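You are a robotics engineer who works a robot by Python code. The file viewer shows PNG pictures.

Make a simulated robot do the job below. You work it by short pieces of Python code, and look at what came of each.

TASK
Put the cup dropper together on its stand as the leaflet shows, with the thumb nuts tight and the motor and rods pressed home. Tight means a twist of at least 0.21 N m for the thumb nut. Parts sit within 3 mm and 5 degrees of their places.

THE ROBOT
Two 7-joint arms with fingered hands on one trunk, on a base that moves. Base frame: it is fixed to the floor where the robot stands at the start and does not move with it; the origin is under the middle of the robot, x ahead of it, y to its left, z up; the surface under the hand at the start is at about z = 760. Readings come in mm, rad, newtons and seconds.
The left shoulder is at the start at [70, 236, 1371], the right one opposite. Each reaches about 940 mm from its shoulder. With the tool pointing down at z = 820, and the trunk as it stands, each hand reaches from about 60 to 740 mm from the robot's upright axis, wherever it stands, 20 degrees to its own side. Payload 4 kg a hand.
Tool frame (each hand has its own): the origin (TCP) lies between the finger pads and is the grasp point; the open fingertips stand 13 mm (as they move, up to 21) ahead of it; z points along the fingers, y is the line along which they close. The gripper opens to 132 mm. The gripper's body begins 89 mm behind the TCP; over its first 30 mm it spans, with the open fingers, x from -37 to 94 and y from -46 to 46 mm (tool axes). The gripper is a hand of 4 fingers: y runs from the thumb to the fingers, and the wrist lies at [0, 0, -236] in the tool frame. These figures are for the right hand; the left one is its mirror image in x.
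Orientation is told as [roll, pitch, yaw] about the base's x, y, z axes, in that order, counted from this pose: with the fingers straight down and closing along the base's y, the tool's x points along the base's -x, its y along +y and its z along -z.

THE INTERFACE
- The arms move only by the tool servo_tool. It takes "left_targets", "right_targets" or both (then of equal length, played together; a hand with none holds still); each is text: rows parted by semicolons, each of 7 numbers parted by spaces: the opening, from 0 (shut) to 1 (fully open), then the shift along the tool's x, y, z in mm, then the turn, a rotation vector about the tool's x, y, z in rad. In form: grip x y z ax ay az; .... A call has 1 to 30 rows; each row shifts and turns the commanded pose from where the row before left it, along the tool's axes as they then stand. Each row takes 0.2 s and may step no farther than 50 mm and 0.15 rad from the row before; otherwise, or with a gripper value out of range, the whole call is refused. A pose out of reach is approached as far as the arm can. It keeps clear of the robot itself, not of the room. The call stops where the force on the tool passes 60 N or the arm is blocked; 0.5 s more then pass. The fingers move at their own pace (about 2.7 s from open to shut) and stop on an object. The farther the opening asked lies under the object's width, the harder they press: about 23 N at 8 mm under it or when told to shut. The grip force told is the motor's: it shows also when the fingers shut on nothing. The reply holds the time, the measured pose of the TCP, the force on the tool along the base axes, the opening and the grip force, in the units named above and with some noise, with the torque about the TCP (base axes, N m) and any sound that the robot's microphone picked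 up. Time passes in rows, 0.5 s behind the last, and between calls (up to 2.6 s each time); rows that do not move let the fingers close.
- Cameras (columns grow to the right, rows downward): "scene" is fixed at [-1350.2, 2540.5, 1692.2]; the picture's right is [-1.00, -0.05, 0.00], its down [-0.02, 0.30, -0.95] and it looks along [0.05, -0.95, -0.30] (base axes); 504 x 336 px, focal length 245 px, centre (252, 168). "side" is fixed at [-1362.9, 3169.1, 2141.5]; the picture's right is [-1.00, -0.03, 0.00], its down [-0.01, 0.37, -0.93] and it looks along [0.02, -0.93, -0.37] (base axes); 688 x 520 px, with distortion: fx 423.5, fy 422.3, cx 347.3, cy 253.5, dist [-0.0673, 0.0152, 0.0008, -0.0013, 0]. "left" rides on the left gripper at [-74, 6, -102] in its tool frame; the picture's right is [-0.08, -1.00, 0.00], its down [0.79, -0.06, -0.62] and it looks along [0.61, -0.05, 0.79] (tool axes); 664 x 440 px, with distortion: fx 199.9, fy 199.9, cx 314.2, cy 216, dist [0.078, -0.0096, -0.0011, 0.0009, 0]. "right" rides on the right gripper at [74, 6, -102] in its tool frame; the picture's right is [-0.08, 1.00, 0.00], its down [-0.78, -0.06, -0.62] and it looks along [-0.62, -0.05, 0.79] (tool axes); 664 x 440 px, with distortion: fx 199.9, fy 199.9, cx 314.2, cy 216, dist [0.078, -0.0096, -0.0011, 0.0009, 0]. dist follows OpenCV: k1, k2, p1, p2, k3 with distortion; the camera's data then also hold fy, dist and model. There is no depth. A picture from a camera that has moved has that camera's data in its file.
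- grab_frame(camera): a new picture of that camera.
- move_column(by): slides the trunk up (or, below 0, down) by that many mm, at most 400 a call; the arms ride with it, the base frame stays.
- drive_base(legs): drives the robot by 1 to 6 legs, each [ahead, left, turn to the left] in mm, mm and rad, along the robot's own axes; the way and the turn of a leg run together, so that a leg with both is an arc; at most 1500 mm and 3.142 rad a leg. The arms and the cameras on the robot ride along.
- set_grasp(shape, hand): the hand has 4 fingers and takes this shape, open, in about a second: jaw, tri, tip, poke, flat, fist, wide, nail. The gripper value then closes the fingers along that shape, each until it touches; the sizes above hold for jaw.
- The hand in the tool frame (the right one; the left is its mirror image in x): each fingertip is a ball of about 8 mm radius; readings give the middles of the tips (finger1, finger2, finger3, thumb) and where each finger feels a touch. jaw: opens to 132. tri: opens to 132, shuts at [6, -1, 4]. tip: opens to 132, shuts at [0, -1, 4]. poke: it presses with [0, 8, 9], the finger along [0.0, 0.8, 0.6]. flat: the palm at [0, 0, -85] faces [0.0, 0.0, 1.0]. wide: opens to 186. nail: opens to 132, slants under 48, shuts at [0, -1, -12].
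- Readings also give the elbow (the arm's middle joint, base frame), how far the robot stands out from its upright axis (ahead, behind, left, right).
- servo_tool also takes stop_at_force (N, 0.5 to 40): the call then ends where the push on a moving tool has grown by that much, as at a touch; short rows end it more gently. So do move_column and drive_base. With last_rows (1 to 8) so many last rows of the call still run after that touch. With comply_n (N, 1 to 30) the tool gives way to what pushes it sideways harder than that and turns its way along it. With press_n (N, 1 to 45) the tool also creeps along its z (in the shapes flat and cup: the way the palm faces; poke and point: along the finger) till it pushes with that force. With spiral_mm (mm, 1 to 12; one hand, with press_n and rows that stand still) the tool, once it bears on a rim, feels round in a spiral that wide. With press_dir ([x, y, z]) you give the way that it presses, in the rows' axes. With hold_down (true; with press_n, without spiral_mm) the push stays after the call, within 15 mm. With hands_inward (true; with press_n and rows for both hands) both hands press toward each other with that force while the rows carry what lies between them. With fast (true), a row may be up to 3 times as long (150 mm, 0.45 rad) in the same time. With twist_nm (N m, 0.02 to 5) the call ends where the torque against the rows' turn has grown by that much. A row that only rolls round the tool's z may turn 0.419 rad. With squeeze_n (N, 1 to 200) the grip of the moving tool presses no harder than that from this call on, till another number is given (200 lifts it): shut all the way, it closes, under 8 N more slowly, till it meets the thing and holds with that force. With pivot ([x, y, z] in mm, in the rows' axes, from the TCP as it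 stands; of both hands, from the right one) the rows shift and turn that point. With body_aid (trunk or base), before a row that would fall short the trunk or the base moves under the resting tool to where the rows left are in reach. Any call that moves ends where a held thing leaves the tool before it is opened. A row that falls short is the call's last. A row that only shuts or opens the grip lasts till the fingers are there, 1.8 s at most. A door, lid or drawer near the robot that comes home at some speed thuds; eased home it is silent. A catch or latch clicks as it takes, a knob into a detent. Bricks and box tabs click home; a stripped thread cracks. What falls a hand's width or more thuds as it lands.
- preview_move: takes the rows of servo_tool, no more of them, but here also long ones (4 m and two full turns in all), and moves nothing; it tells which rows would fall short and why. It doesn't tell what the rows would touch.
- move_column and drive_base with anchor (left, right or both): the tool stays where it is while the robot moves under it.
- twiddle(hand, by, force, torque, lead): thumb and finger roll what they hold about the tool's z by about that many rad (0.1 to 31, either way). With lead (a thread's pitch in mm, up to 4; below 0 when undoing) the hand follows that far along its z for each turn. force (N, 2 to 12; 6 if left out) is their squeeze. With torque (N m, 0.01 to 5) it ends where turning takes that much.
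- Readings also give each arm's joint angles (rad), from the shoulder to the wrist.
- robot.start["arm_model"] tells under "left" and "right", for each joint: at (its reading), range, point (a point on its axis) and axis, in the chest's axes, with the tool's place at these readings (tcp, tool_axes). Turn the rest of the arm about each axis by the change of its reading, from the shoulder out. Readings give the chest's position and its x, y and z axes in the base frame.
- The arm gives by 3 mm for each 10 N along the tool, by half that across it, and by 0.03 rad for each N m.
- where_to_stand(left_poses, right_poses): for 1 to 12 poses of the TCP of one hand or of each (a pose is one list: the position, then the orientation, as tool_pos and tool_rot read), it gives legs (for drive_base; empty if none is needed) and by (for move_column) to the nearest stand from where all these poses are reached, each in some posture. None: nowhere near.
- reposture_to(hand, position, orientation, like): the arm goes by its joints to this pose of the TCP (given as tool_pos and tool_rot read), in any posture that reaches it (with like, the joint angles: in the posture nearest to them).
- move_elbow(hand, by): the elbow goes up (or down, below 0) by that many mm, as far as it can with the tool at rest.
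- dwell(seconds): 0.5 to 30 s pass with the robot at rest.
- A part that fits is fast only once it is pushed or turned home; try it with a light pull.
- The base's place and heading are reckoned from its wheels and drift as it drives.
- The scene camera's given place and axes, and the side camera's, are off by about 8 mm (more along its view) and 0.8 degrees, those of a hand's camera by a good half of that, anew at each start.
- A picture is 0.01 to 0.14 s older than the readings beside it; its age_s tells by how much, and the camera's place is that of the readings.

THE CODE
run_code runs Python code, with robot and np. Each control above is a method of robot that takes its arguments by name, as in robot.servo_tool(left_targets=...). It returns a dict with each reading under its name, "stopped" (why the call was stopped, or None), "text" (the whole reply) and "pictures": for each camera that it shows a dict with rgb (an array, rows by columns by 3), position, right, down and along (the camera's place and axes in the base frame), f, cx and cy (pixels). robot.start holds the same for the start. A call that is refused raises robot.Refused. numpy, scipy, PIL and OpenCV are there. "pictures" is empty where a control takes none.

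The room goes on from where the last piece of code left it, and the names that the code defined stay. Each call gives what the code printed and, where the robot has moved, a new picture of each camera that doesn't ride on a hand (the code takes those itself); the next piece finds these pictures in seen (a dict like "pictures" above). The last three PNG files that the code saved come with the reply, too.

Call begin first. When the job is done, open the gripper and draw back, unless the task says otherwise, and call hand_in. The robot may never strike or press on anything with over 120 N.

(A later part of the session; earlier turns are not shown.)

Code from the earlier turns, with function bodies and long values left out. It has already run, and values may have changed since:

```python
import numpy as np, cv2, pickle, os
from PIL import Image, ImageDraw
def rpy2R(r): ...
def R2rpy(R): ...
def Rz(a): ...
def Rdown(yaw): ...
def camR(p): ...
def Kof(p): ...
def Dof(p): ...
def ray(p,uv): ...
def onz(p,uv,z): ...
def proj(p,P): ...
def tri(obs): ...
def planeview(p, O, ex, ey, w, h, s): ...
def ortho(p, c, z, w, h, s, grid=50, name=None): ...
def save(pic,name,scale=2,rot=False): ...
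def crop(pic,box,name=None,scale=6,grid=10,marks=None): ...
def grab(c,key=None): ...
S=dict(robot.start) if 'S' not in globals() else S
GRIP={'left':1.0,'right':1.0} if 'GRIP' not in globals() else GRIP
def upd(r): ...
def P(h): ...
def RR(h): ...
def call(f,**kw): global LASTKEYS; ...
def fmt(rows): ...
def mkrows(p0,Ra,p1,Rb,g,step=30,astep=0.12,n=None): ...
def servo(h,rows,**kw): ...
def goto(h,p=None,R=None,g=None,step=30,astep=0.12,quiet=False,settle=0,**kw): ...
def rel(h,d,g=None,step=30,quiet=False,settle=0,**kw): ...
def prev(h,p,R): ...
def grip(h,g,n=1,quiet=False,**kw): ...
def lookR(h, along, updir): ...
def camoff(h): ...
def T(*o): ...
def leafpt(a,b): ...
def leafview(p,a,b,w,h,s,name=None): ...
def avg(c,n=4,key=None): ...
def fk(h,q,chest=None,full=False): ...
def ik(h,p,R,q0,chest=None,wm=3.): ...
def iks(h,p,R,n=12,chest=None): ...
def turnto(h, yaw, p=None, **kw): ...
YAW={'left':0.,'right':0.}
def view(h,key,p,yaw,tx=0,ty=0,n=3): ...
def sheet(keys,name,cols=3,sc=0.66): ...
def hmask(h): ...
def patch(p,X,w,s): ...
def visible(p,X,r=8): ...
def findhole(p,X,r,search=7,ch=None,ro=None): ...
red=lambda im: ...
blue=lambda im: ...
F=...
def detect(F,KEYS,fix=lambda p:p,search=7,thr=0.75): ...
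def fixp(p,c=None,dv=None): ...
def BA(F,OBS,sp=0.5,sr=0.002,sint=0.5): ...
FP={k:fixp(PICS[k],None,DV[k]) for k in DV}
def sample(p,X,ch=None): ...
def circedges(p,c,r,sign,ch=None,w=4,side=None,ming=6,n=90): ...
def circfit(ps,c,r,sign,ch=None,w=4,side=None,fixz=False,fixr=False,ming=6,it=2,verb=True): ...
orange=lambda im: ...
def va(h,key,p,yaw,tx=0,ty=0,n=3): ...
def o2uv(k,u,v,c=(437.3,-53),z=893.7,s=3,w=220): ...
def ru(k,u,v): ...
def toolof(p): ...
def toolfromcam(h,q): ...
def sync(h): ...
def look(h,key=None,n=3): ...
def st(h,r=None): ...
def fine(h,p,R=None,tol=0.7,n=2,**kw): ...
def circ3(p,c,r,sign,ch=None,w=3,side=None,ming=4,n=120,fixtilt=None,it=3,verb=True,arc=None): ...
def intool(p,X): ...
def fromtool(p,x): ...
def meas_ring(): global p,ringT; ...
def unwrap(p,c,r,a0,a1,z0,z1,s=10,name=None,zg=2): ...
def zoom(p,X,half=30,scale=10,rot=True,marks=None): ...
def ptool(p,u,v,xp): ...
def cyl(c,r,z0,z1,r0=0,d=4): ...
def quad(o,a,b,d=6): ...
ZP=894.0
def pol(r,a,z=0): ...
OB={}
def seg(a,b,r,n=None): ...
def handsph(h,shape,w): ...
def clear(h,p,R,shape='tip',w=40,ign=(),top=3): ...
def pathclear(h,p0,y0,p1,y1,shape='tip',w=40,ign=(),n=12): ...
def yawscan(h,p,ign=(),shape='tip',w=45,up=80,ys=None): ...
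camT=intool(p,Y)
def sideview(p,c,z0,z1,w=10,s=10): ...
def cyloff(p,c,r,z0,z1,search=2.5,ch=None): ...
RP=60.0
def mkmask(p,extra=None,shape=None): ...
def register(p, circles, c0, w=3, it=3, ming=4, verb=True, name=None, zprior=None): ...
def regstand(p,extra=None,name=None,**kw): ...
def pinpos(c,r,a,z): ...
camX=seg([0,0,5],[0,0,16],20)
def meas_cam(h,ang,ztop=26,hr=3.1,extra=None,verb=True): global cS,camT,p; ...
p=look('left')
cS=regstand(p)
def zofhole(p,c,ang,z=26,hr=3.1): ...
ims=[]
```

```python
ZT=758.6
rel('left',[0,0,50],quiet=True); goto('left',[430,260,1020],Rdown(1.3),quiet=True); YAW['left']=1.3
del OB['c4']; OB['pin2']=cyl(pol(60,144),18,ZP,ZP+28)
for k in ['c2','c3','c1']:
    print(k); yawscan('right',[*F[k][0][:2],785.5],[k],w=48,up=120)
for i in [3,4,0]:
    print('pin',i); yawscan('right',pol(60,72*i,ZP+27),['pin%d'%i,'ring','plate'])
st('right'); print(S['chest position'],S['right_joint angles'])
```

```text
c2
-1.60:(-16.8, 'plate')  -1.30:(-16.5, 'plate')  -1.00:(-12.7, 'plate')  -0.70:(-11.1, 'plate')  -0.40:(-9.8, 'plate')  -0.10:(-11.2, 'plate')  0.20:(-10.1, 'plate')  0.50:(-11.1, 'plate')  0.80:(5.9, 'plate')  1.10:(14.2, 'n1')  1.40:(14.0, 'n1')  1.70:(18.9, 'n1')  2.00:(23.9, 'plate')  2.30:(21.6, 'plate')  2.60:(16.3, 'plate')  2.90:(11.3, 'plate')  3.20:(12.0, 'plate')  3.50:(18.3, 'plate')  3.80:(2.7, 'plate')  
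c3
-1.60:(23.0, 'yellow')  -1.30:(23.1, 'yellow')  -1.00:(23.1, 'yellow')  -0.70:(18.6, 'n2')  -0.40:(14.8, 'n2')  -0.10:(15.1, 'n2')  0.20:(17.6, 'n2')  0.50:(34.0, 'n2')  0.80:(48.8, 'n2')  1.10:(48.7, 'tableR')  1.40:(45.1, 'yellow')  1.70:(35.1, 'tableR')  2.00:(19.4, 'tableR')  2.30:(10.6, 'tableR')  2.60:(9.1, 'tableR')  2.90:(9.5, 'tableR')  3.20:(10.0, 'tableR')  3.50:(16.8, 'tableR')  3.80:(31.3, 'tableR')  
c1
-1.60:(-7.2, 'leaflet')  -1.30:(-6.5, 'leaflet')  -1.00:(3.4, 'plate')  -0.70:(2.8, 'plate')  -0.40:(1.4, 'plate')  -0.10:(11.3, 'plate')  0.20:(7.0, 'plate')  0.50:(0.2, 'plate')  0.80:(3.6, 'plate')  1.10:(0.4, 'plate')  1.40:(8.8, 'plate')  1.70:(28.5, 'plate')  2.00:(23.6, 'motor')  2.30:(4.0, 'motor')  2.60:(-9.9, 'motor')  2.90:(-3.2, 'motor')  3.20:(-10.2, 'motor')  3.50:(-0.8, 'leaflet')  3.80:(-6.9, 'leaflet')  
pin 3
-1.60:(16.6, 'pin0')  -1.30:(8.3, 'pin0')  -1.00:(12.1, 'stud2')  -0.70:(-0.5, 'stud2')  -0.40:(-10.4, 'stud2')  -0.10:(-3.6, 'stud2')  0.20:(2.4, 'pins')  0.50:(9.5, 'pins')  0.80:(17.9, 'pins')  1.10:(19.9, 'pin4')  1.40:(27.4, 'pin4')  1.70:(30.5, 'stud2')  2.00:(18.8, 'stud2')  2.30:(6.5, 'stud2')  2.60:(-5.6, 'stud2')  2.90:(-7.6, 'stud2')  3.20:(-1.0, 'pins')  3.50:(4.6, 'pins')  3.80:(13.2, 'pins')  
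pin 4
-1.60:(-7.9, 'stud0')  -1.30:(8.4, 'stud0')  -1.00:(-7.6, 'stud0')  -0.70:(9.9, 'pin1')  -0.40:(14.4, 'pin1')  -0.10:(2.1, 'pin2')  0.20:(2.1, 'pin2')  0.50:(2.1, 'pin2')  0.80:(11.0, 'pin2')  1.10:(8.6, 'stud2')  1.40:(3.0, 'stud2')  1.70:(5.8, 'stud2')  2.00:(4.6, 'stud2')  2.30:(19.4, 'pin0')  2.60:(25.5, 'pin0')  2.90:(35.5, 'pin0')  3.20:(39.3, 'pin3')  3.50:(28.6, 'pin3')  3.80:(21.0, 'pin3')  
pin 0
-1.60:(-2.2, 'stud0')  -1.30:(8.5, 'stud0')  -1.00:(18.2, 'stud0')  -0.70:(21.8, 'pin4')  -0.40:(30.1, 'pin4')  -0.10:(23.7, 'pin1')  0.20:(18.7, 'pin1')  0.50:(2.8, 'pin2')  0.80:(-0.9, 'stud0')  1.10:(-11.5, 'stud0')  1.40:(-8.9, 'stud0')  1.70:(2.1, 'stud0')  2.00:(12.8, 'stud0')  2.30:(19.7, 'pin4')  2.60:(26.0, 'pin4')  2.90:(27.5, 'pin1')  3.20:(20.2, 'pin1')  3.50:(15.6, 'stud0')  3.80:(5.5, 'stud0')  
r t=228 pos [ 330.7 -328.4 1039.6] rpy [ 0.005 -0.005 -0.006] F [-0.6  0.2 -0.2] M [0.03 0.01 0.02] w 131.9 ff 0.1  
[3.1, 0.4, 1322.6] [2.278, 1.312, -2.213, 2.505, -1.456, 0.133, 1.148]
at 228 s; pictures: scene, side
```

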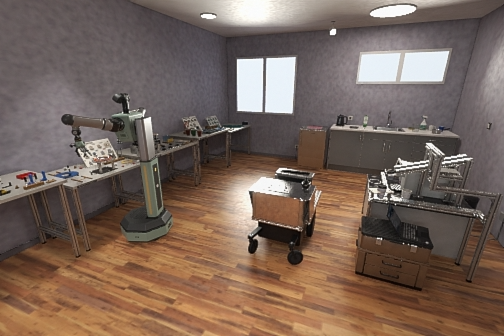

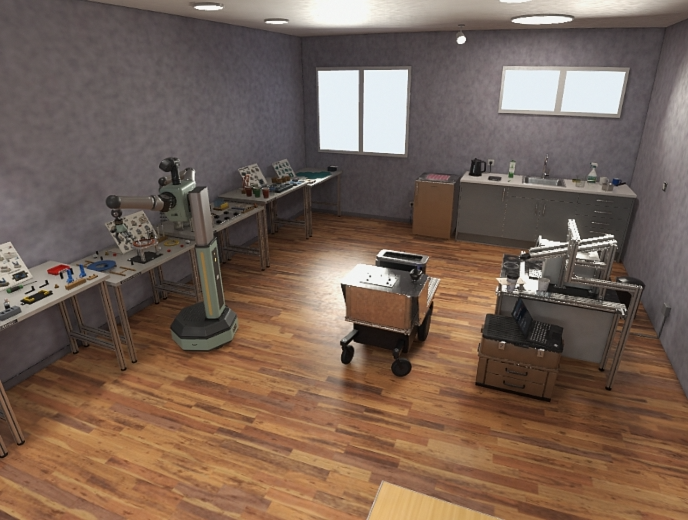

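```python
def approach(h,X,yaw,w,zgrip,hr=3.1,ch=None,zsafe=990,hover=28,yoff=-0.8,find=None):
    global p
    X=np.array(X,float); GRIP[h]=w/132
    if P(h)[2]<zsafe-5: goto(h,[*P(h)[:2],zsafe],quiet=True)
    r=turnto(h,yaw,[X[0],X[1],zsafe],quiet=True)
    if r['stopped'] or any('out of reach' in k for k in r): st(h); raise RuntimeError('travel')
    sync(h)
    r=goto(h,[X[0],X[1],zgrip+hover+30],Rdown(yaw),quiet=True,step=25)
    if r['stopped'] or any('out of reach' in k for k in r): st(h); raise RuntimeError('down')
    sync(h); goto(h,[X[0],X[1],zgrip+hover],Rdown(yaw),quiet=True,step=10,settle=1,stop_at_force=4)
    find=find or (lambda p: findhole(p,X,hr,6,ch)[:2])
    p=look(h); Y,q=find(p); print('seen',Y,'q %.2f'%q)
    if q<0.75: raise RuntimeError('not seen')
    d=Y-fromtool(p,[0,yoff,0]); d[2]=zgrip-P(h)[2]
    rel(h,[d[0],d[1],0],quiet=True)
    r=rel(h,[0,0,d[2]],step=5,stop_at_force=4,settle=1)
    p=look(h); Y,q=find(p); print('in tool',intool(p,Y).round(2),'q %.2f'%q)
    return Y
def pinch(h,Y,g,sq,hr=3.1,ch=None,lift=40,find=None):
    global p,camT
    grip(h,g,2,squeeze_n=sq)
    find=find or (lambda p,Y: findhole(p,Y,hr,5,ch)[:2])
    p=look(h); Y,q=find(p,Y); camT=intool(p,Y); print('gripped',camT.round(2),'q %.2f'%q)
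    rel(h,[0,0,lift],step=8,settle=1)
    p=look(h); Y,q=find(p,fromtool(p,camT)); camT=intool(p,Y); print('lifted',camT.round(2),'q %.2f'%q)
call('set_grasp',shape='tip',hand='right')
Y=approach('right',F['c2'][0],2.0,48,785.0)
save(p,'a.png',rot=True); print(S['right_fingertips'])
```

```text
seen [ 413.877 -235.248  786.356] q 0.87
r t=238 pos [ 411.3 -233.6  784.7] rpy [ 0.    -0.007  2.006] F [-0.7  0.1  0.9] M [-0.01 -0.02  0.03] w 48.6 ff 0.0  
in tool [-0.22 -1.13 -1.37] q 0.95
[[22.7, 101.3, -10.7], [0.0, 31.1, 4.8], [-23.0, 100.4, -10.0], [0.7, -33.7, 2.7]]
at 238 s; pictures: scene, side, a.png
```

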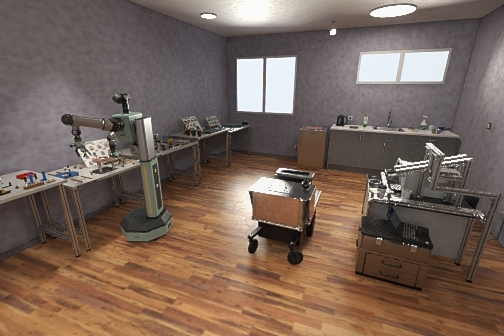

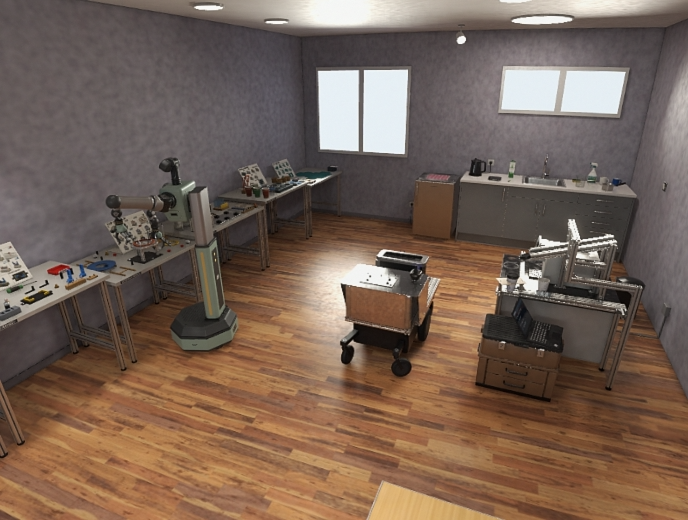

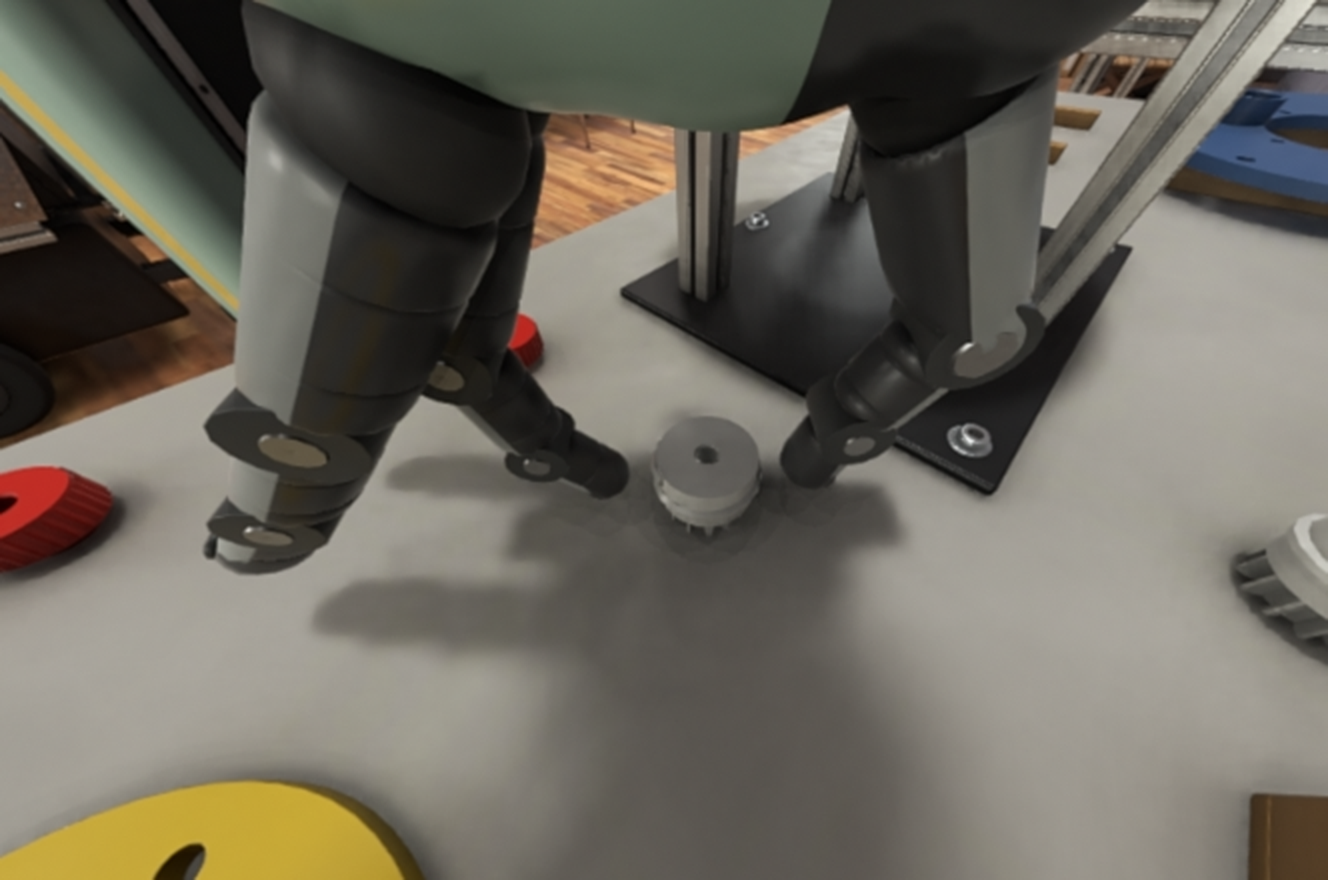

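```python
def carry(h,X,yaw,zsafe=1000):
    sync(h); r=goto(h,[*P(h)[:2],zsafe],quiet=True,step=20)
    r=turnto(h,yaw,[X[0],X[1],zsafe],quiet=True,step=25)
    if r['stopped'] or any('out of reach' in k for k in r): st(h); raise RuntimeError('travel')
    sync(h); r=goto(h,X,Rdown(yaw),quiet=True,step=10,settle=1)
    if r['stopped'] or any('out of reach' in k for k in r): st(h); raise RuntimeError('down')
def onpin(h,ang,H=28,ztop=26,gap=4,first=12,tol=0.4,**kw):
    d=meas_cam(h,ang,ztop,**kw)
    rel(h,[d[0],d[1],d[2]+H+gap],step=5,stop_at_force=3,settle=1,quiet=True)
    d=meas_cam(h,ang,ztop,**kw)
    for i in range(3):
        if np.hypot(*d[:2])<=tol: break
        rel(h,[d[0]*.7,d[1]*.7,0],settle=2,quiet=True); d=meas_cam(h,ang,ztop,**kw)
    r=rel(h,[d[0]*.5,d[1]*.5,d[2]+H-first],step=1.5,stop_at_force=2.5)
    d=meas_cam(h,ang,ztop,**kw)
    return r,d
pinch('right',Y,0.15,8)
carry('right',pol(RP,216,975),1.55)
r,d=onpin('right',216)
if not r['stopped']:
    rel('right',[d[0]*.5,d[1]*.5,d[2]+2-1],step=1,stop_at_force=2.5); d=meas_cam('right',216)
regstand(p,camX,'a.png')
```

```text
r t=240 pos [ 411.3 -233.7  784.9] rpy [ 0.    -0.007  2.006] F [-1.1  0.8  0.5] M [-0.01  0.02  0.03] w 31.1 ff 8.4  {'right_touch': [None, [0.8, 17.3, 5.0], None, [1.5, -18.7, 3.9]], 'right_mean force': [0.2, 0.1, 0.17]}
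gripped [ 0.35 -0.33 -1.18] q 0.95
r t=241 pos [ 411.7 -233.4  827.7] rpy [-0.002 -0.007  2.006] F [ 0.7 -0.3 -0.2] M [ 0.01  0.02 -0.03] w 31.1 ff 7.8  {'right_touch': [None, [1.1, 17.2, 5.3], None, [1.5, -18.0, 3.7]]}
lifted [ 0.32 -0.15 -1.18] q 0.95
reg [439.45 -53.21 894.65] n [54, 138] med 0.14
in hand [ 0.54 -0.27 -1.18] q 0.94 pintop-parttop [  0.03  -0.52 -55.03] rpy [-0.002  0.004  1.552]
reg [438.12 -53.7  893.24] n [50, 143] med 0.13
in hand [ 0.55 -0.33 -1.18] q 0.93 pintop-parttop [ -0.16  -0.27 -33.2 ] rpy [-0.002  0.004  1.551]
r t=251 pos [378.5 -68.  934.7] rpy [-0.002  0.005  1.553] F [-0.3  0.  -0.4] M [ 0.02 -0.01  0.02] w 31.0 ff 8.4  {'right_touch': [None, [1.3, 17.3, 4.3], None, [0.5, -17.8, 3.7]]}
reg [437.32 -53.92 894.54] n [51, 145] med 0.14
in hand [ 0.6  -0.23 -1.18] q 0.94 pintop-parttop [  0.49  -0.15 -16.26] rpy [-0.001  0.003  1.553]
r t=253 pos [378.8 -68.4 928.9] rpy [-0.002  0.005  1.553] F [-0.2  0.7  1.2] M [0.   0.01 0.02] w 31.1 ff 8.4 | STOP: stopped in row 8 (right hand): the force on the tool changed by as much as was asked; the commanded pose now l {'right_touch': [None, [1.5, 17.7, 4.3], None, [1.2, -17.7, 2.7]]}
reg [438.61 -53.77 893.56] n [52, 146] med 0.13
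in hand [ 0.18 -0.52 -1.18] q 0.96 pintop-parttop [ -0.3   -0.46 -10.1 ] rpy [-0.001  0.003  1.554]
reg [438.61 -53.77 893.56] n [52, 146] med 0.13
at 253 s; pictures: scene, side, a.png
```

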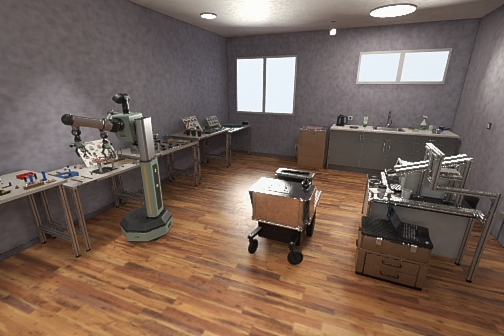

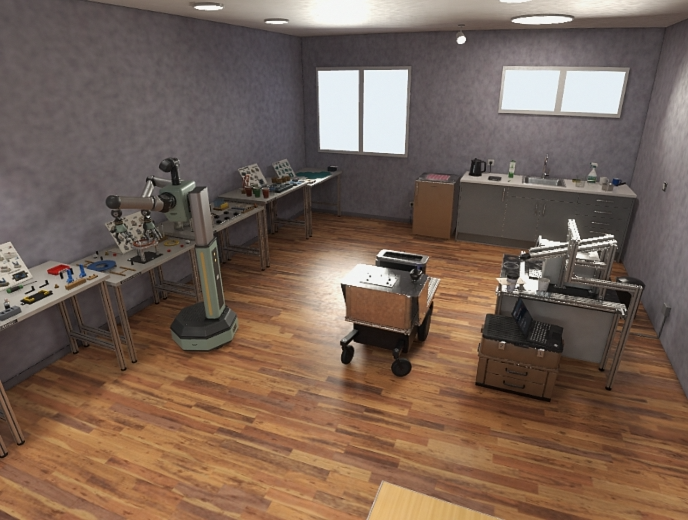

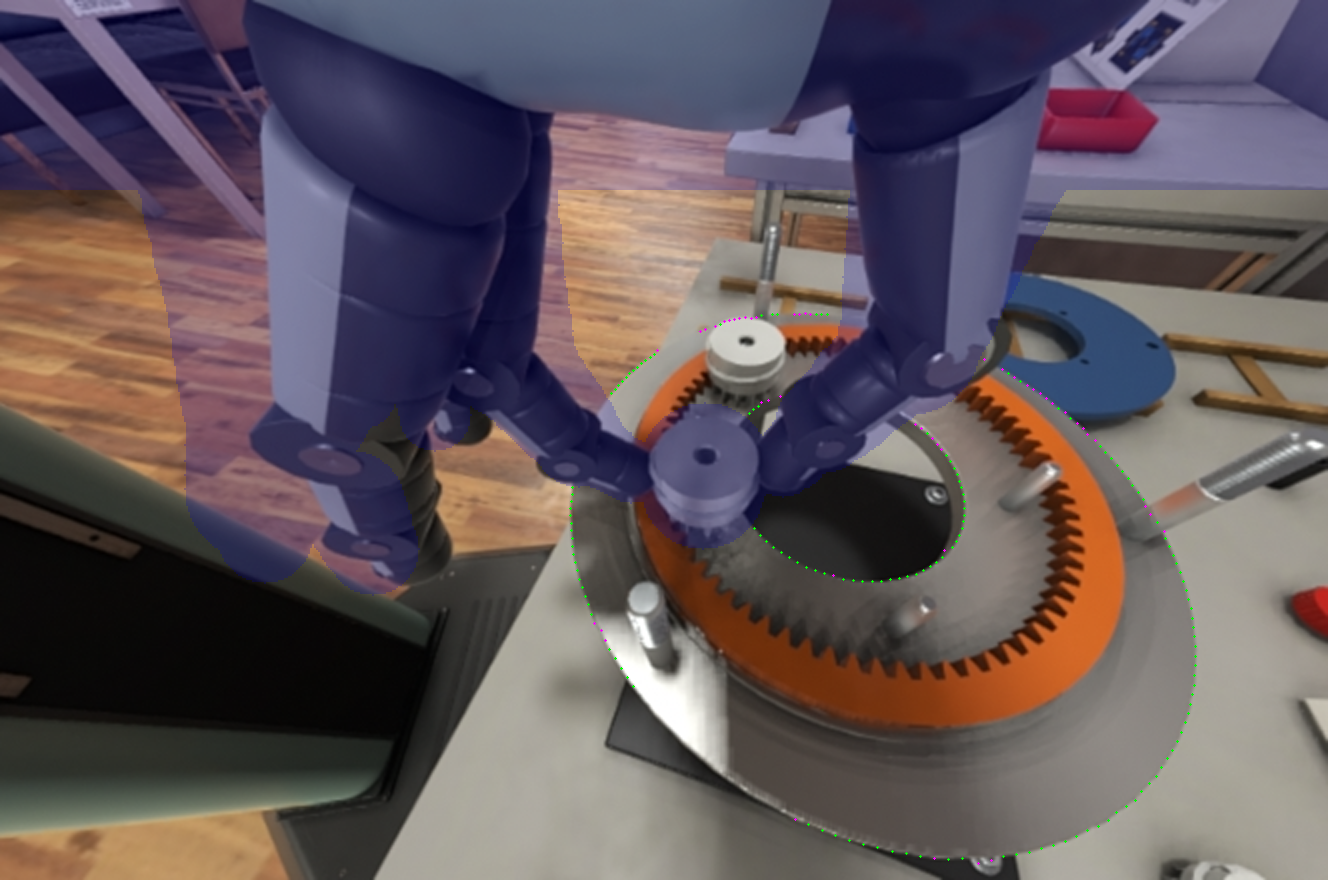

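```python
z0=P('right')[2]
for i in range(4):
    r=servo('right',[[GRIP['right'],0,0,0,0,0,-0.025]]*6,press_n=2); st('right')
    if P('right')[2]<z0-4: break
print(r['text'][-400:])
d=meas_cam('right',216)
```

```text
r t=255 pos [379.1 -69.1 929.3] rpy [0.002 0.001 1.697] F [-0.7 -0.5 -0.1] M [0.03 0.01 0.01] w 31.0 ff 3.7  {'right_touch': [None, [0.9, 17.1, 5.3], None, [0.6, -16.9, 3.4]]}
r t=256 pos [379.7 -69.  925.4] rpy [ 0.002 -0.004  1.848] F [-0.4 -0.5 -0.5] M [0.   0.02 0.05] w 31.8 ff 4.0  {'right_touch': [None, [0.8, 17.4, 5.1], None, [1.0, -17.3, 3.6]]}
r t=258 pos [379.8 -68.3 921.8] rpy [0.    0.001 1.995] F [ 0.   1.  -0.6] M [ 0.02  0.01 -0.04] w 32.4 ff 3.7  {'right_touch': [None, [1.1, 16.7, 4.8], None, [0.7, -17.6, 2.4]]}
les: [1.754, 0.316, -2.073, 2.135, -1.103, -0.086, -0.243]
right_elbow: [408.1, -317.0, 1368.4]
right joints allow a turn about the tool's z of: [3.316, -2.793]
trunk travel left (down, up): [-800.0, 140.0]
robot x, y, heading: [-3.5, 2.5, 0.003]
stands out: [500.0, 288.0, 575.0, 391.0]
chest position: [4.3, 2.0, 1320.7]
chest axes: [[1.0, 0.0, -0.0032], [0.0, 1.0, -0.0009], [0.0032, 0.0009, 1.0]]
reg [438.06 -54.6  894.04] n [59, 108] med 0.14
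in hand [ 0.69 -0.27 -1.18] q 0.96 pintop-parttop [-0.09  0.11 -3.34] rpy [-0.002  0.003  1.995]
at 258 s; pictures: scene, side
```

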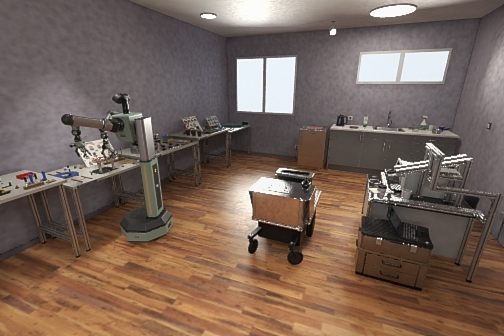

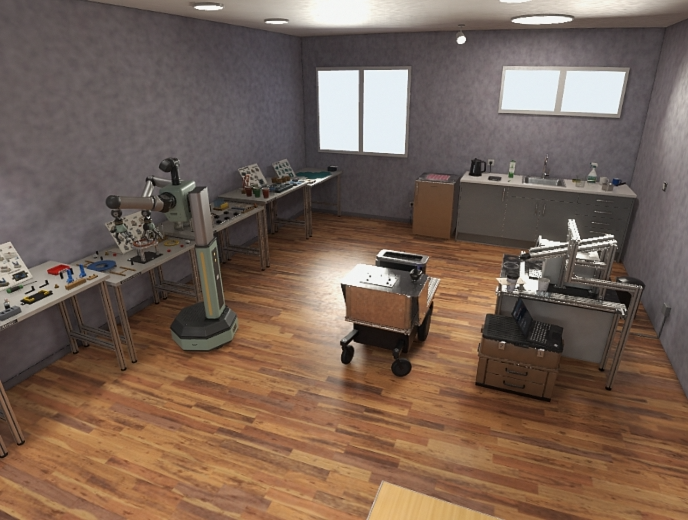

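```python
def release(h,w,ang=None,H=28,up=25,hr=3.1):
    global p,cS
    grip(h,w/132,1,quiet=True)
    rel(h,[0,0,up],step=8,settle=1,quiet=True)
    p=look(h); cS=regstand(p)
    if ang is not None: zofhole(p,cS,ang,H,hr)
rel('right',[0,0,-4],step=1,stop_at_force=2.5)
d=meas_cam('right',216)
release('right',44,216); zofhole(p,cS,144,28)
Image.fromarray(zoom(p,pinpos(cS,RP,200,20),80,6)).save('a.png')
del OB['c2']; OB['pin3']=cyl(pol(60,216),18,ZP,ZP+28)
```

```text
r t=260 pos [379.1 -68.4 920. ] rpy [-0.001  0.002  1.996] F [-1.1 -0.1  0. ] M [0.04 0.02 0.  ] w 32.7 ff 4.3 | STOP: stopped in row 4 (right hand): the force on the tool changed by as much as was asked; the commanded pose now l {'right_touch': [None, [1.7, 16.7, 5.2], None, [0.9, -18.1, 2.4]]}
reg [436.8  -53.23 893.31] n [59, 105] med 0.14
in hand [-0.02 -0.48 -1.18] q 0.95 pintop-parttop [ 0.02 -0.94 -0.72] rpy [0.001 0.003 1.996]
reg [438.83 -54.06 894.84] n [72, 131] med 0.13
height over plate 27.83 lateral [-0.01 -0.  ] q 0.97
height over plate 28.52 lateral [ 6.92 -0.44] q 0.43
at 262 s; pictures: scene, side, a.png
```

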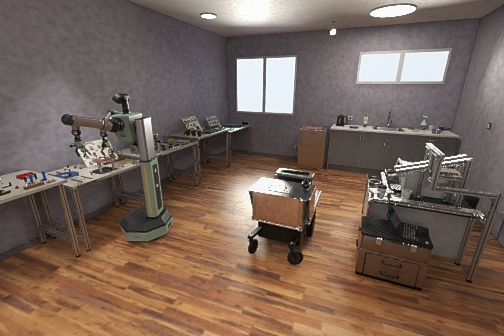

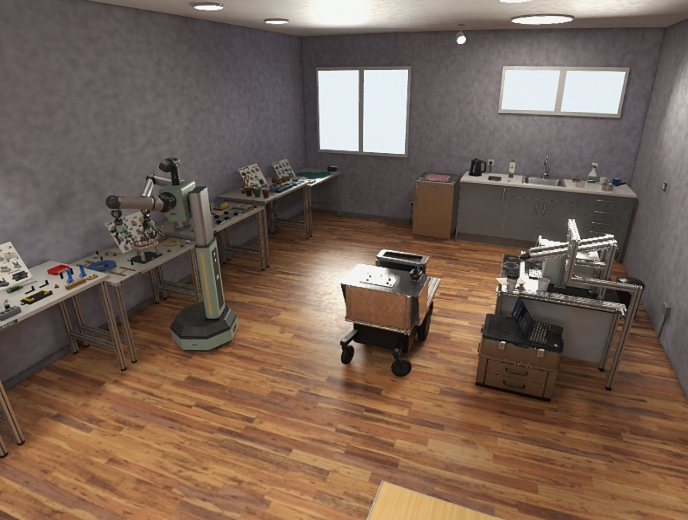

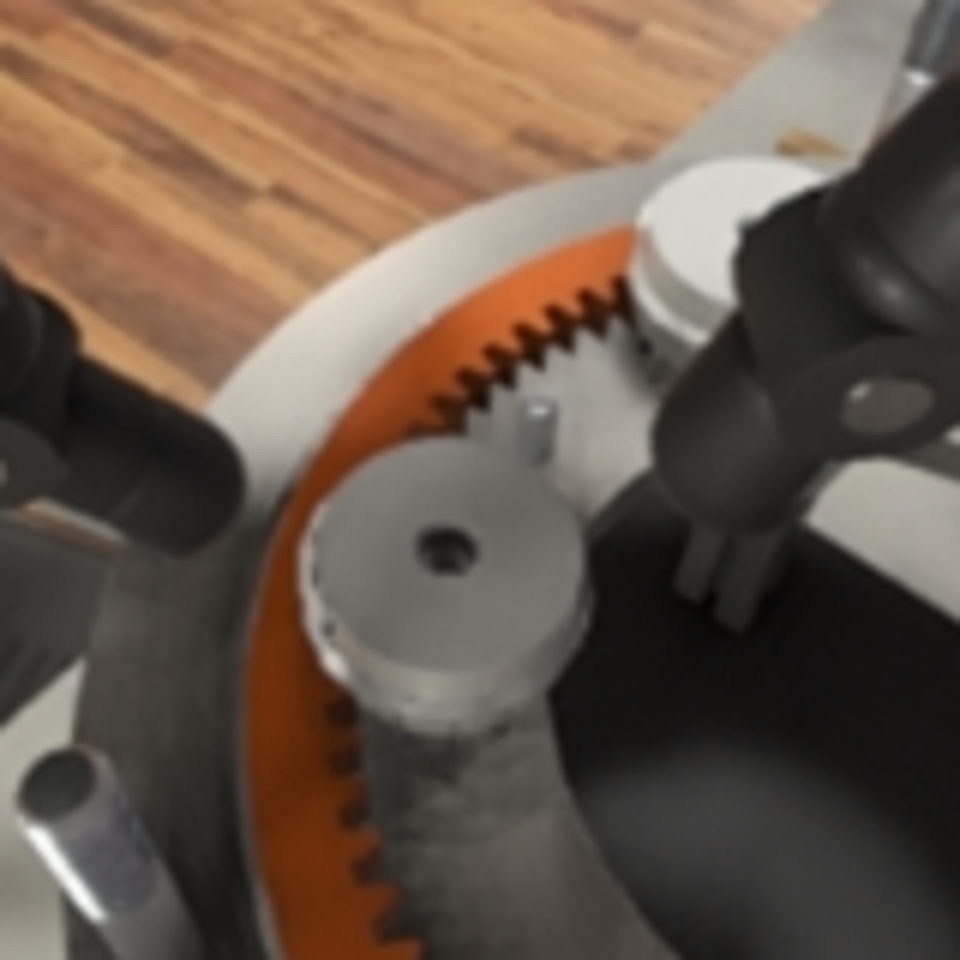

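```python
def mesh(h,ang,H=28,ztop=26,sgn=-1,**kw):
    d=meas_cam(h,ang,ztop,verb=False,**kw); left=-(d[2]+H-ztop)
    r=rel(h,[d[0]*.4,d[1]*.4,-left-2],step=1,stop_at_force=2.5); d=meas_cam(h,ang,ztop,verb=False,**kw); left=-(d[2]+H-ztop)
    if left>4:
        z0=P(h)[2]
        for i in range(8):
            r=servo(h,[[GRIP[h],0,0,0,0,0,sgn*0.025]]*4,press_n=2); st(h)
            if P(h)[2]<z0-3: break
        d=meas_cam(h,ang,ztop,verb=False,**kw); left=-(d[2]+H-ztop)
        r=rel(h,[0,0,-left-2],step=1,stop_at_force=2.5); d=meas_cam(h,ang,ztop,verb=False,**kw); left=-(d[2]+H-ztop)
    YAW[h]+= (S[h+'_tool_rot'][2]-YAW[h]+np.pi)%(2*np.pi)-np.pi
    print('left to go %.1f'%left); return left
YAW['right']=2.0
Y=approach('right',F['c3'][0],0.5,48,785.0)
save(p,'a.png',rot=True)
pinch('right',Y,0.15,8)
yawscan('right',pol(60,288,ZP+27),['pin4','ring','plate'],ys=np.arange(2.3,3.8,.15))
```

```text
r t=265 pos [ 323.2 -181.   989.6] rpy [-0.003  0.     1.485] F [-0.5 -0.6  0.5] M [0.   0.   0.02] w 48.9 ff 0.1  {'right hand out of reach, approached as far as the arm can': 'row 5 (row 5: joint 4, 5 at its end (1 is at the shoulder); short by 16.0 mm and 0.07 rad)'}
Traceback (most recent call last):
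  File "code51", line 15, in <module>
    Y=approach('right',F['c3'][0],0.5,48,785.0)
  File "code47", line 7, in approach
    if r['stopped'] or any('out of reach' in k for k in r): st(h); raise RuntimeError('travel')
                                                                   ^^^^^^^^^^^^^^^^^^^^^^^^^^^^
RuntimeError: travel
at 265 s; pictures: scene, side
```

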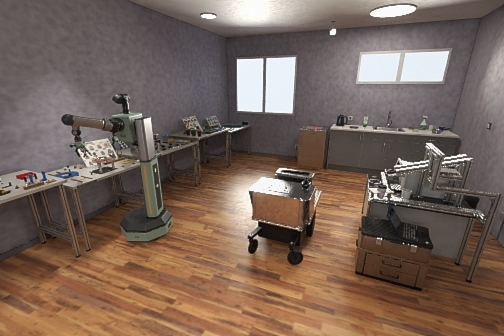

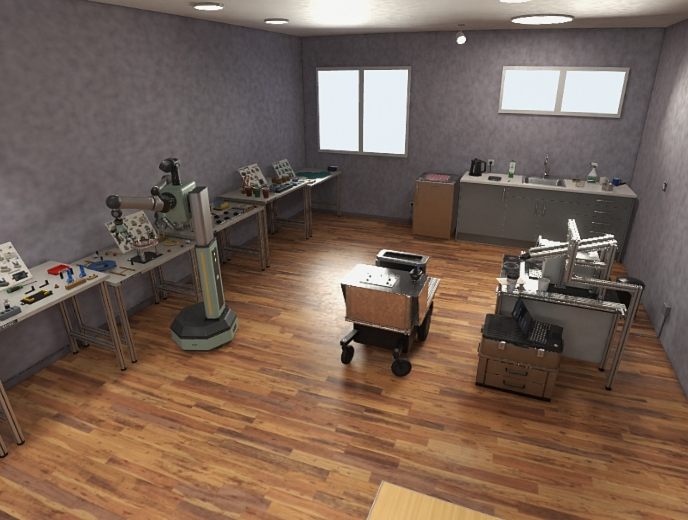

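```python
r=call('move_column',by=100,anchor='right'); print(S['chest position'],S['stopped']); sync('right'); st('right')
YAW['right']=1.485
print(pathclear('right',P('right'),1.485,[340,-320,960],1.0))
turnto('right',1.0,[340,-320,960],quiet=True); turnto('right',0.8,[320,-350,880])
Y=approach('right',F['c3'][0],0.5,48,785.0,zsafe=860)
save(p,'a.png',rot=True)
pinch('right',Y,0.15,8)
yawscan('right',pol(60,288,ZP+27),['pin4','ring','plate'],ys=np.arange(2.3,3.8,.15))
```

```text
[3.3, 0.7, 1418.0] None
r t=267 pos [ 322.8 -182.   988.7] rpy [-0.001  0.002  1.485] F [ 0.3  0.1 -0.2] M [ 0.    0.   -0.01] w 48.9 ff 0.1  
(66.1, 'stud2')
r t=270 pos [ 319.3 -350.   880. ] rpy [ 0.001 -0.001  0.8  ] F [ 0.5  0.4 -0.5] M [-0.01  0.01  0.  ] w 48.9 ff 0.1  
seen [ 214.532 -394.679  786.161] q 0.96
r t=276 pos [ 213.4 -393.3  782.7] rpy [0.002 0.003 0.501] F [-1.   0.  -0.7] M [ 0.03  0.01 -0.02] w 48.9 ff 0.1  
in tool [-0.2  -0.38 -2.18] q 0.98
r t=278 pos [ 213.4 -393.3  782.7] rpy [0.002 0.003 0.501] F [ 0.5 -0.9  0. ] M [ 0.01 -0.02  0.02] w 31.3 ff 7.5  {'right_touch': [None, [0.8, 17.1, 5.1], None, [1.0, -16.5, 2.6]], 'right_mean force': [0.12, 0.03, 0.24]}
gripped [ 0.17 -0.45 -2.26] q 0.97
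r t=279 pos [ 213.9 -393.7  824.1] rpy [0.002 0.003 0.501] F [ 0.2 -0.3 -0.9] M [0.   0.   0.03] w 31.3 ff 9.1  {'right_touch': [None, [1.2, 16.6, 5.0], None, [1.1, -16.0, 3.2]]}
lifted [ 0.18 -0.4  -2.26] q 0.97
2.30:(19.4, 'pin0')  2.45:(21.7, 'pin0')  2.60:(25.5, 'pin0')  2.75:(30.2, 'pin0')  2.90:(35.5, 'pin0')  3.05:(30.0, 'pin3')  3.20:(24.4, 'pin3')  3.35:(19.1, 'pin3')  3.50:(14.1, 'pin3')  3.65:(9.9, 'pin3')
at 279 s; pictures: scene, side, a.png
```

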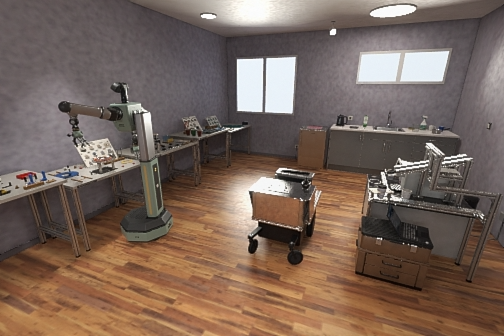

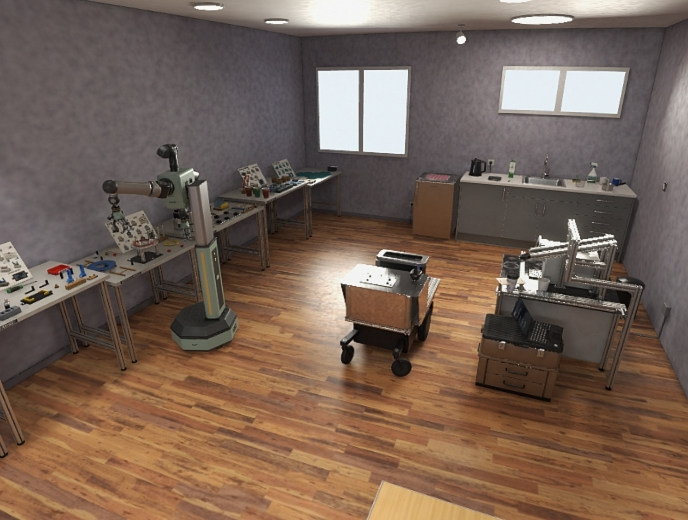

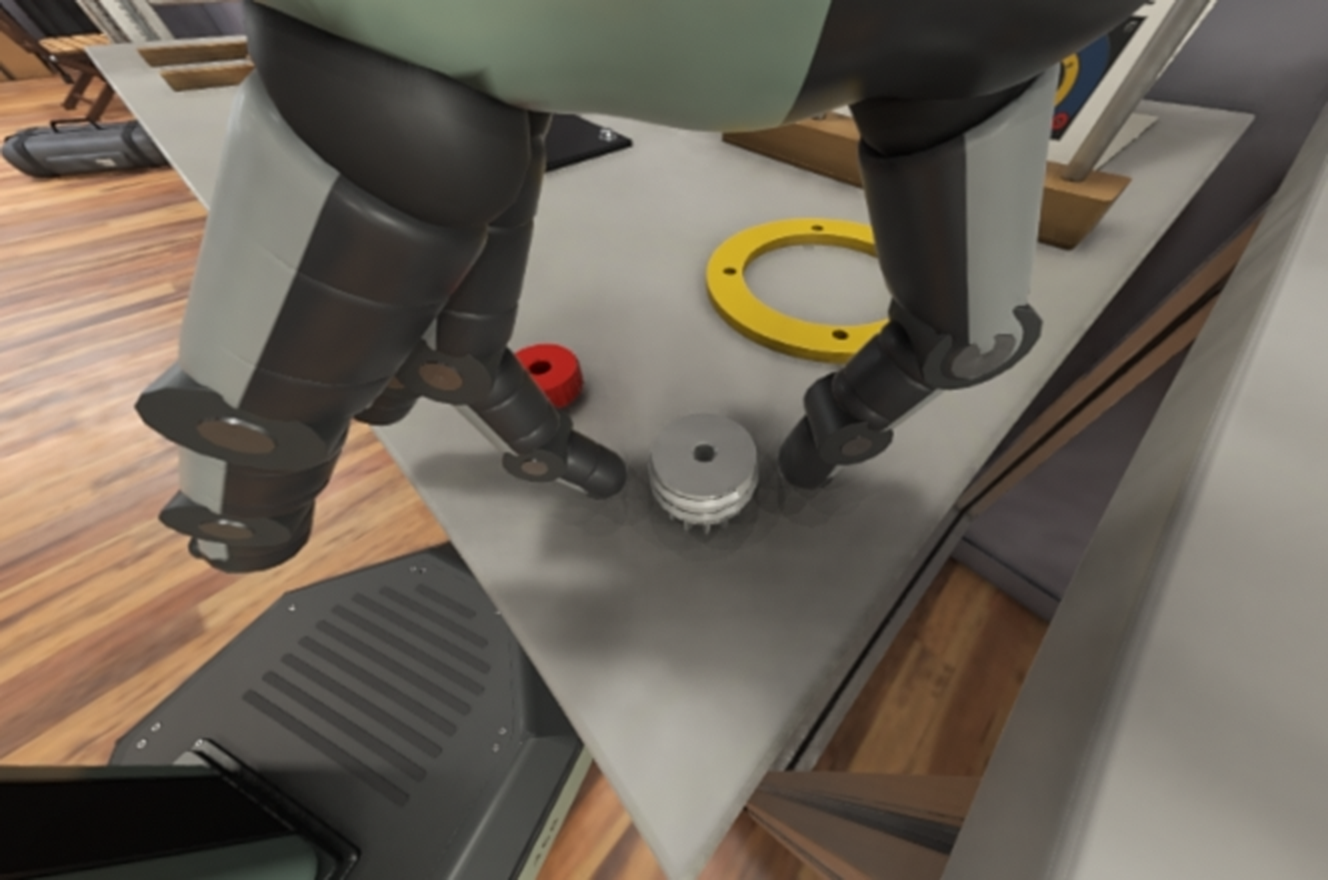

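```python
rel('right',[0,0,40],quiet=True); turnto('right',0.9,[340,-330,920],quiet=True)
carry('right',pol(RP,288,975),2.65)
r,d=onpin('right',288)
if not r['stopped']: left=mesh('right',288)
regstand(p,camX,'a.png')
```

```text
reg [437.18 -52.83 894.  ] n [48, 132] med 0.20
in hand [-0.42 -0.03 -2.26] q 0.95 pintop-parttop [ -0.1   -1.18 -57.  ] rpy [-0.001  0.001  2.651]
reg [437.46 -53.3  894.25] n [48, 119] med 0.23
in hand [-0.37 -0.04 -2.26] q 0.95 pintop-parttop [  0.16  -1.05 -31.68] rpy [-0.001 -0.001  2.65 ]
reg [437.32 -53.58 894.74] n [49, 117] med 0.21
in hand [-0.43 -0.06 -2.26] q 0.95 pintop-parttop [ -0.1    0.44 -31.91] rpy [-0.003 -0.001  2.652]
reg [436.92 -52.68 893.79] n [49, 113] med 0.18
in hand [-0.37 -0.04 -2.26] q 0.95 pintop-parttop [  0.77  -0.15 -32.18] rpy [-0.002 -0.001  2.651]
reg [438.06 -54.54 894.08] n [48, 117] med 0.21
in hand [-0.38 -0.02 -2.26] q 0.94 pintop-parttop [ -0.16  -0.17 -31.79] rpy [-0.002 -0.001  2.651]
r t=294 pos [ 434.1 -112.9  936.2] rpy [-0.003 -0.002  2.65 ] F [0.9 0.4 0.6] M [-0.02  0.01  0.01] w 31.2 ff 8.0  {'right_touch': [None, [1.1, 16.5, 5.1], None, [1.3, -17.1, 3.0]]}
reg [437.25 -53.43 894.58] n [51, 130] med 0.17
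in hand [-0.17 -0.01 -2.26] q 0.94 pintop-parttop [  0.28   0.07 -17.09] rpy [-0.001 -0.     2.652]
in hand [-0.14 -0.   -2.26] q 0.94 pintop-parttop [  0.28   0.1  -17.12] rpy [-0.001 -0.     2.652]
r t=296 pos [ 434.1 -113.8  928.4] rpy [-0.003  0.     2.65 ] F [-0.6  0.5 -0.3] M [ 0.02  0.03 -0.03] w 31.2 ff 7.5 | STOP: stopped in row 10 (right hand): the force on the tool changed by as much as was asked; the commanded pose now  {'right_touch': [None, [1.4, 18.2, 4.9], None, [0.0, -17.0, 3.4]]}
in hand [-0.55  0.13 -2.26] q 0.93 pintop-parttop [  0.49  -0.12 -10.13] rpy [-0.002  0.001  2.651]
r t=297 pos [ 435.1 -113.   927.2] rpy [ 0.002 -0.004  2.754] F [-2.1  0.6 -0.2] M [ 0.    0.03 -0.01] w 31.3 ff 8.2  {'right_touch': [None, [1.1, 18.0, 5.6], None, [0.1, -16.9, 3.1]]}
r t=298 pos [ 435.  -113.1  924.2] rpy [-0.002 -0.003  2.851] F [-0.7  0.6  0.8] M [ 0.01 -0.01  0.01] w 31.3 ff 7.9  {'right_touch': [None, [1.5, 18.5, 4.8], None, [0.2, -17.9, 3.4]]}
in hand [-0.21  0.19 -2.26] q 0.94 pintop-parttop [ 0.31  0.06 -6.57] rpy [-0.    -0.001  2.852]
r t=300 pos [ 434.9 -112.2  918.9] rpy [ 0.    -0.001  2.851] F [-1.1  0.   0.7] M [-0.01  0.   -0.02] w 31.3 ff 8.5 | STOP: stopped in row 7 (right hand): the force on the tool changed by as much as was asked; the commanded pose now l {'right_touch': [None, [1.5, 18.4, 5.4], None, [0.2, -17.0, 3.4]]}
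in hand [-0.71  0.2  -2.26] q 0.96 pintop-parttop [ 0.78 -0.17 -1.  ] rpy [-0.    -0.002  2.852]
left to go -1.0
reg [437.38 -53.24 895.1 ] n [55, 127] med 0.16
at 300 s; pictures: scene, side, a.png
```

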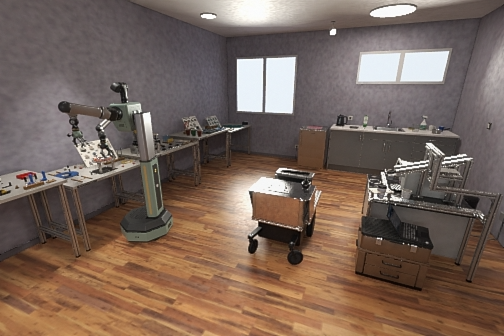

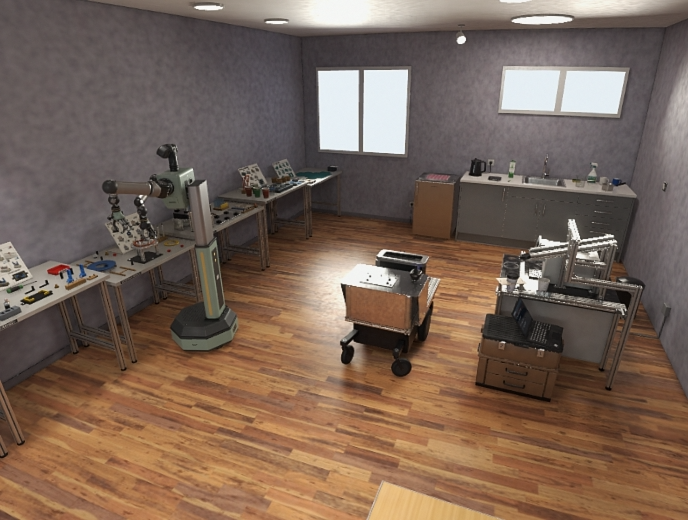

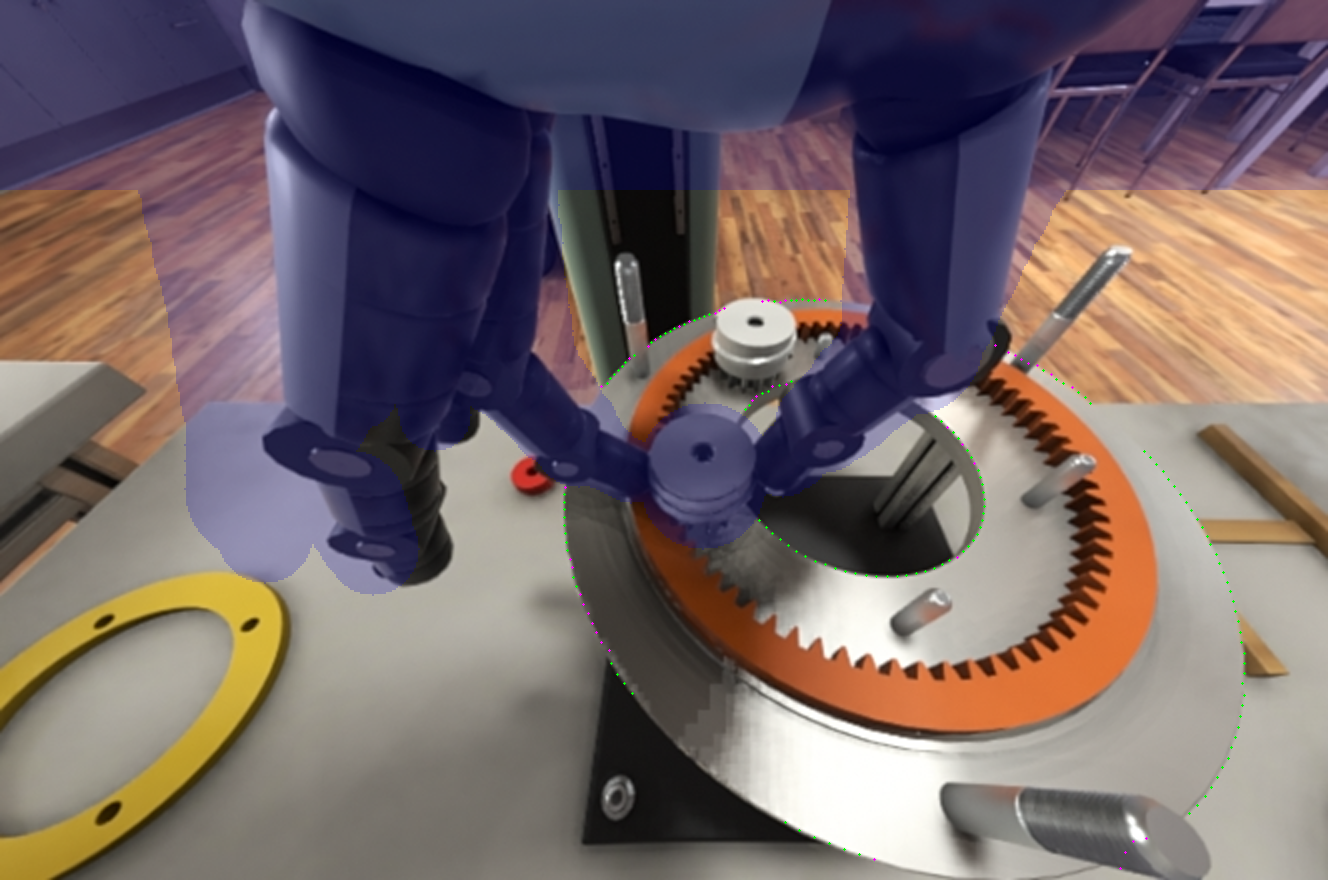

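```python
release('right',44,288)
del OB['c3']; OB['pin4']=cyl(pol(60,288),18,ZP,ZP+28)
rel('right',[0,0,45],quiet=True)
r=call('move_column',by=-90,anchor='right'); print(S['chest position'],S['stopped']); sync('right')
yawscan('right',[*F['c1'][0][:2],785.5],['c1'],w=48,up=160,ys=np.arange(1.5,2.2,.1))
yawscan('right',pol(60,0,ZP+27),['pin0','ring','plate'],ys=np.r_[np.arange(-0.8,0.3,.15),np.arange(2.4,3.3,.15)])
Y=approach('right',F['c1'][0],1.85,46,785.0)
save(p,'a.png',rot=True)
```

```text
reg [437.56 -53.26 894.07] n [67, 151] med 0.20
height over plate 27.52 lateral [-0.12 -0.3 ] q 0.97
[4.7, 0.4, 1338.2] None
1.50:(11.3, 'plate')  1.60:(19.5, 'plate')  1.70:(27.6, 'plate')  1.80:(34.7, 'motor')  1.90:(30.1, 'motor')  2.00:(23.6, 'motor')  2.10:(16.7, 'motor')  2.20:(10.1, 'motor')  
-0.80:(6.3, 'pin4')  -0.65:(8.6, 'pin4')  -0.50:(12.5, 'pin4')  -0.35:(17.0, 'pin4')  -0.20:(22.2, 'pin4')  -0.05:(22.4, 'pin1')  0.10:(19.7, 'pin1')  0.25:(18.4, 'stud0')  2.40:(7.0, 'pin4')  2.55:(10.1, 'pin4')  2.70:(14.4, 'pin4')  2.85:(19.4, 'pin4')  3.00:(24.5, 'pin1')  3.15:(21.0, 'pin1')  
seen [ 582.698 -199.988  786.497] q 0.95
r t=314 pos [ 581.8 -200.5  784.8] rpy [-0.001 -0.002  1.849] F [-0.5 -0.5  0.6] M [0.01 0.03 0.  ] w 46.5 ff 0.2  
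in tool [ 0.57 -1.87 -2.37] q 0.98
at 314 s; pictures: scene, side, a.png
```

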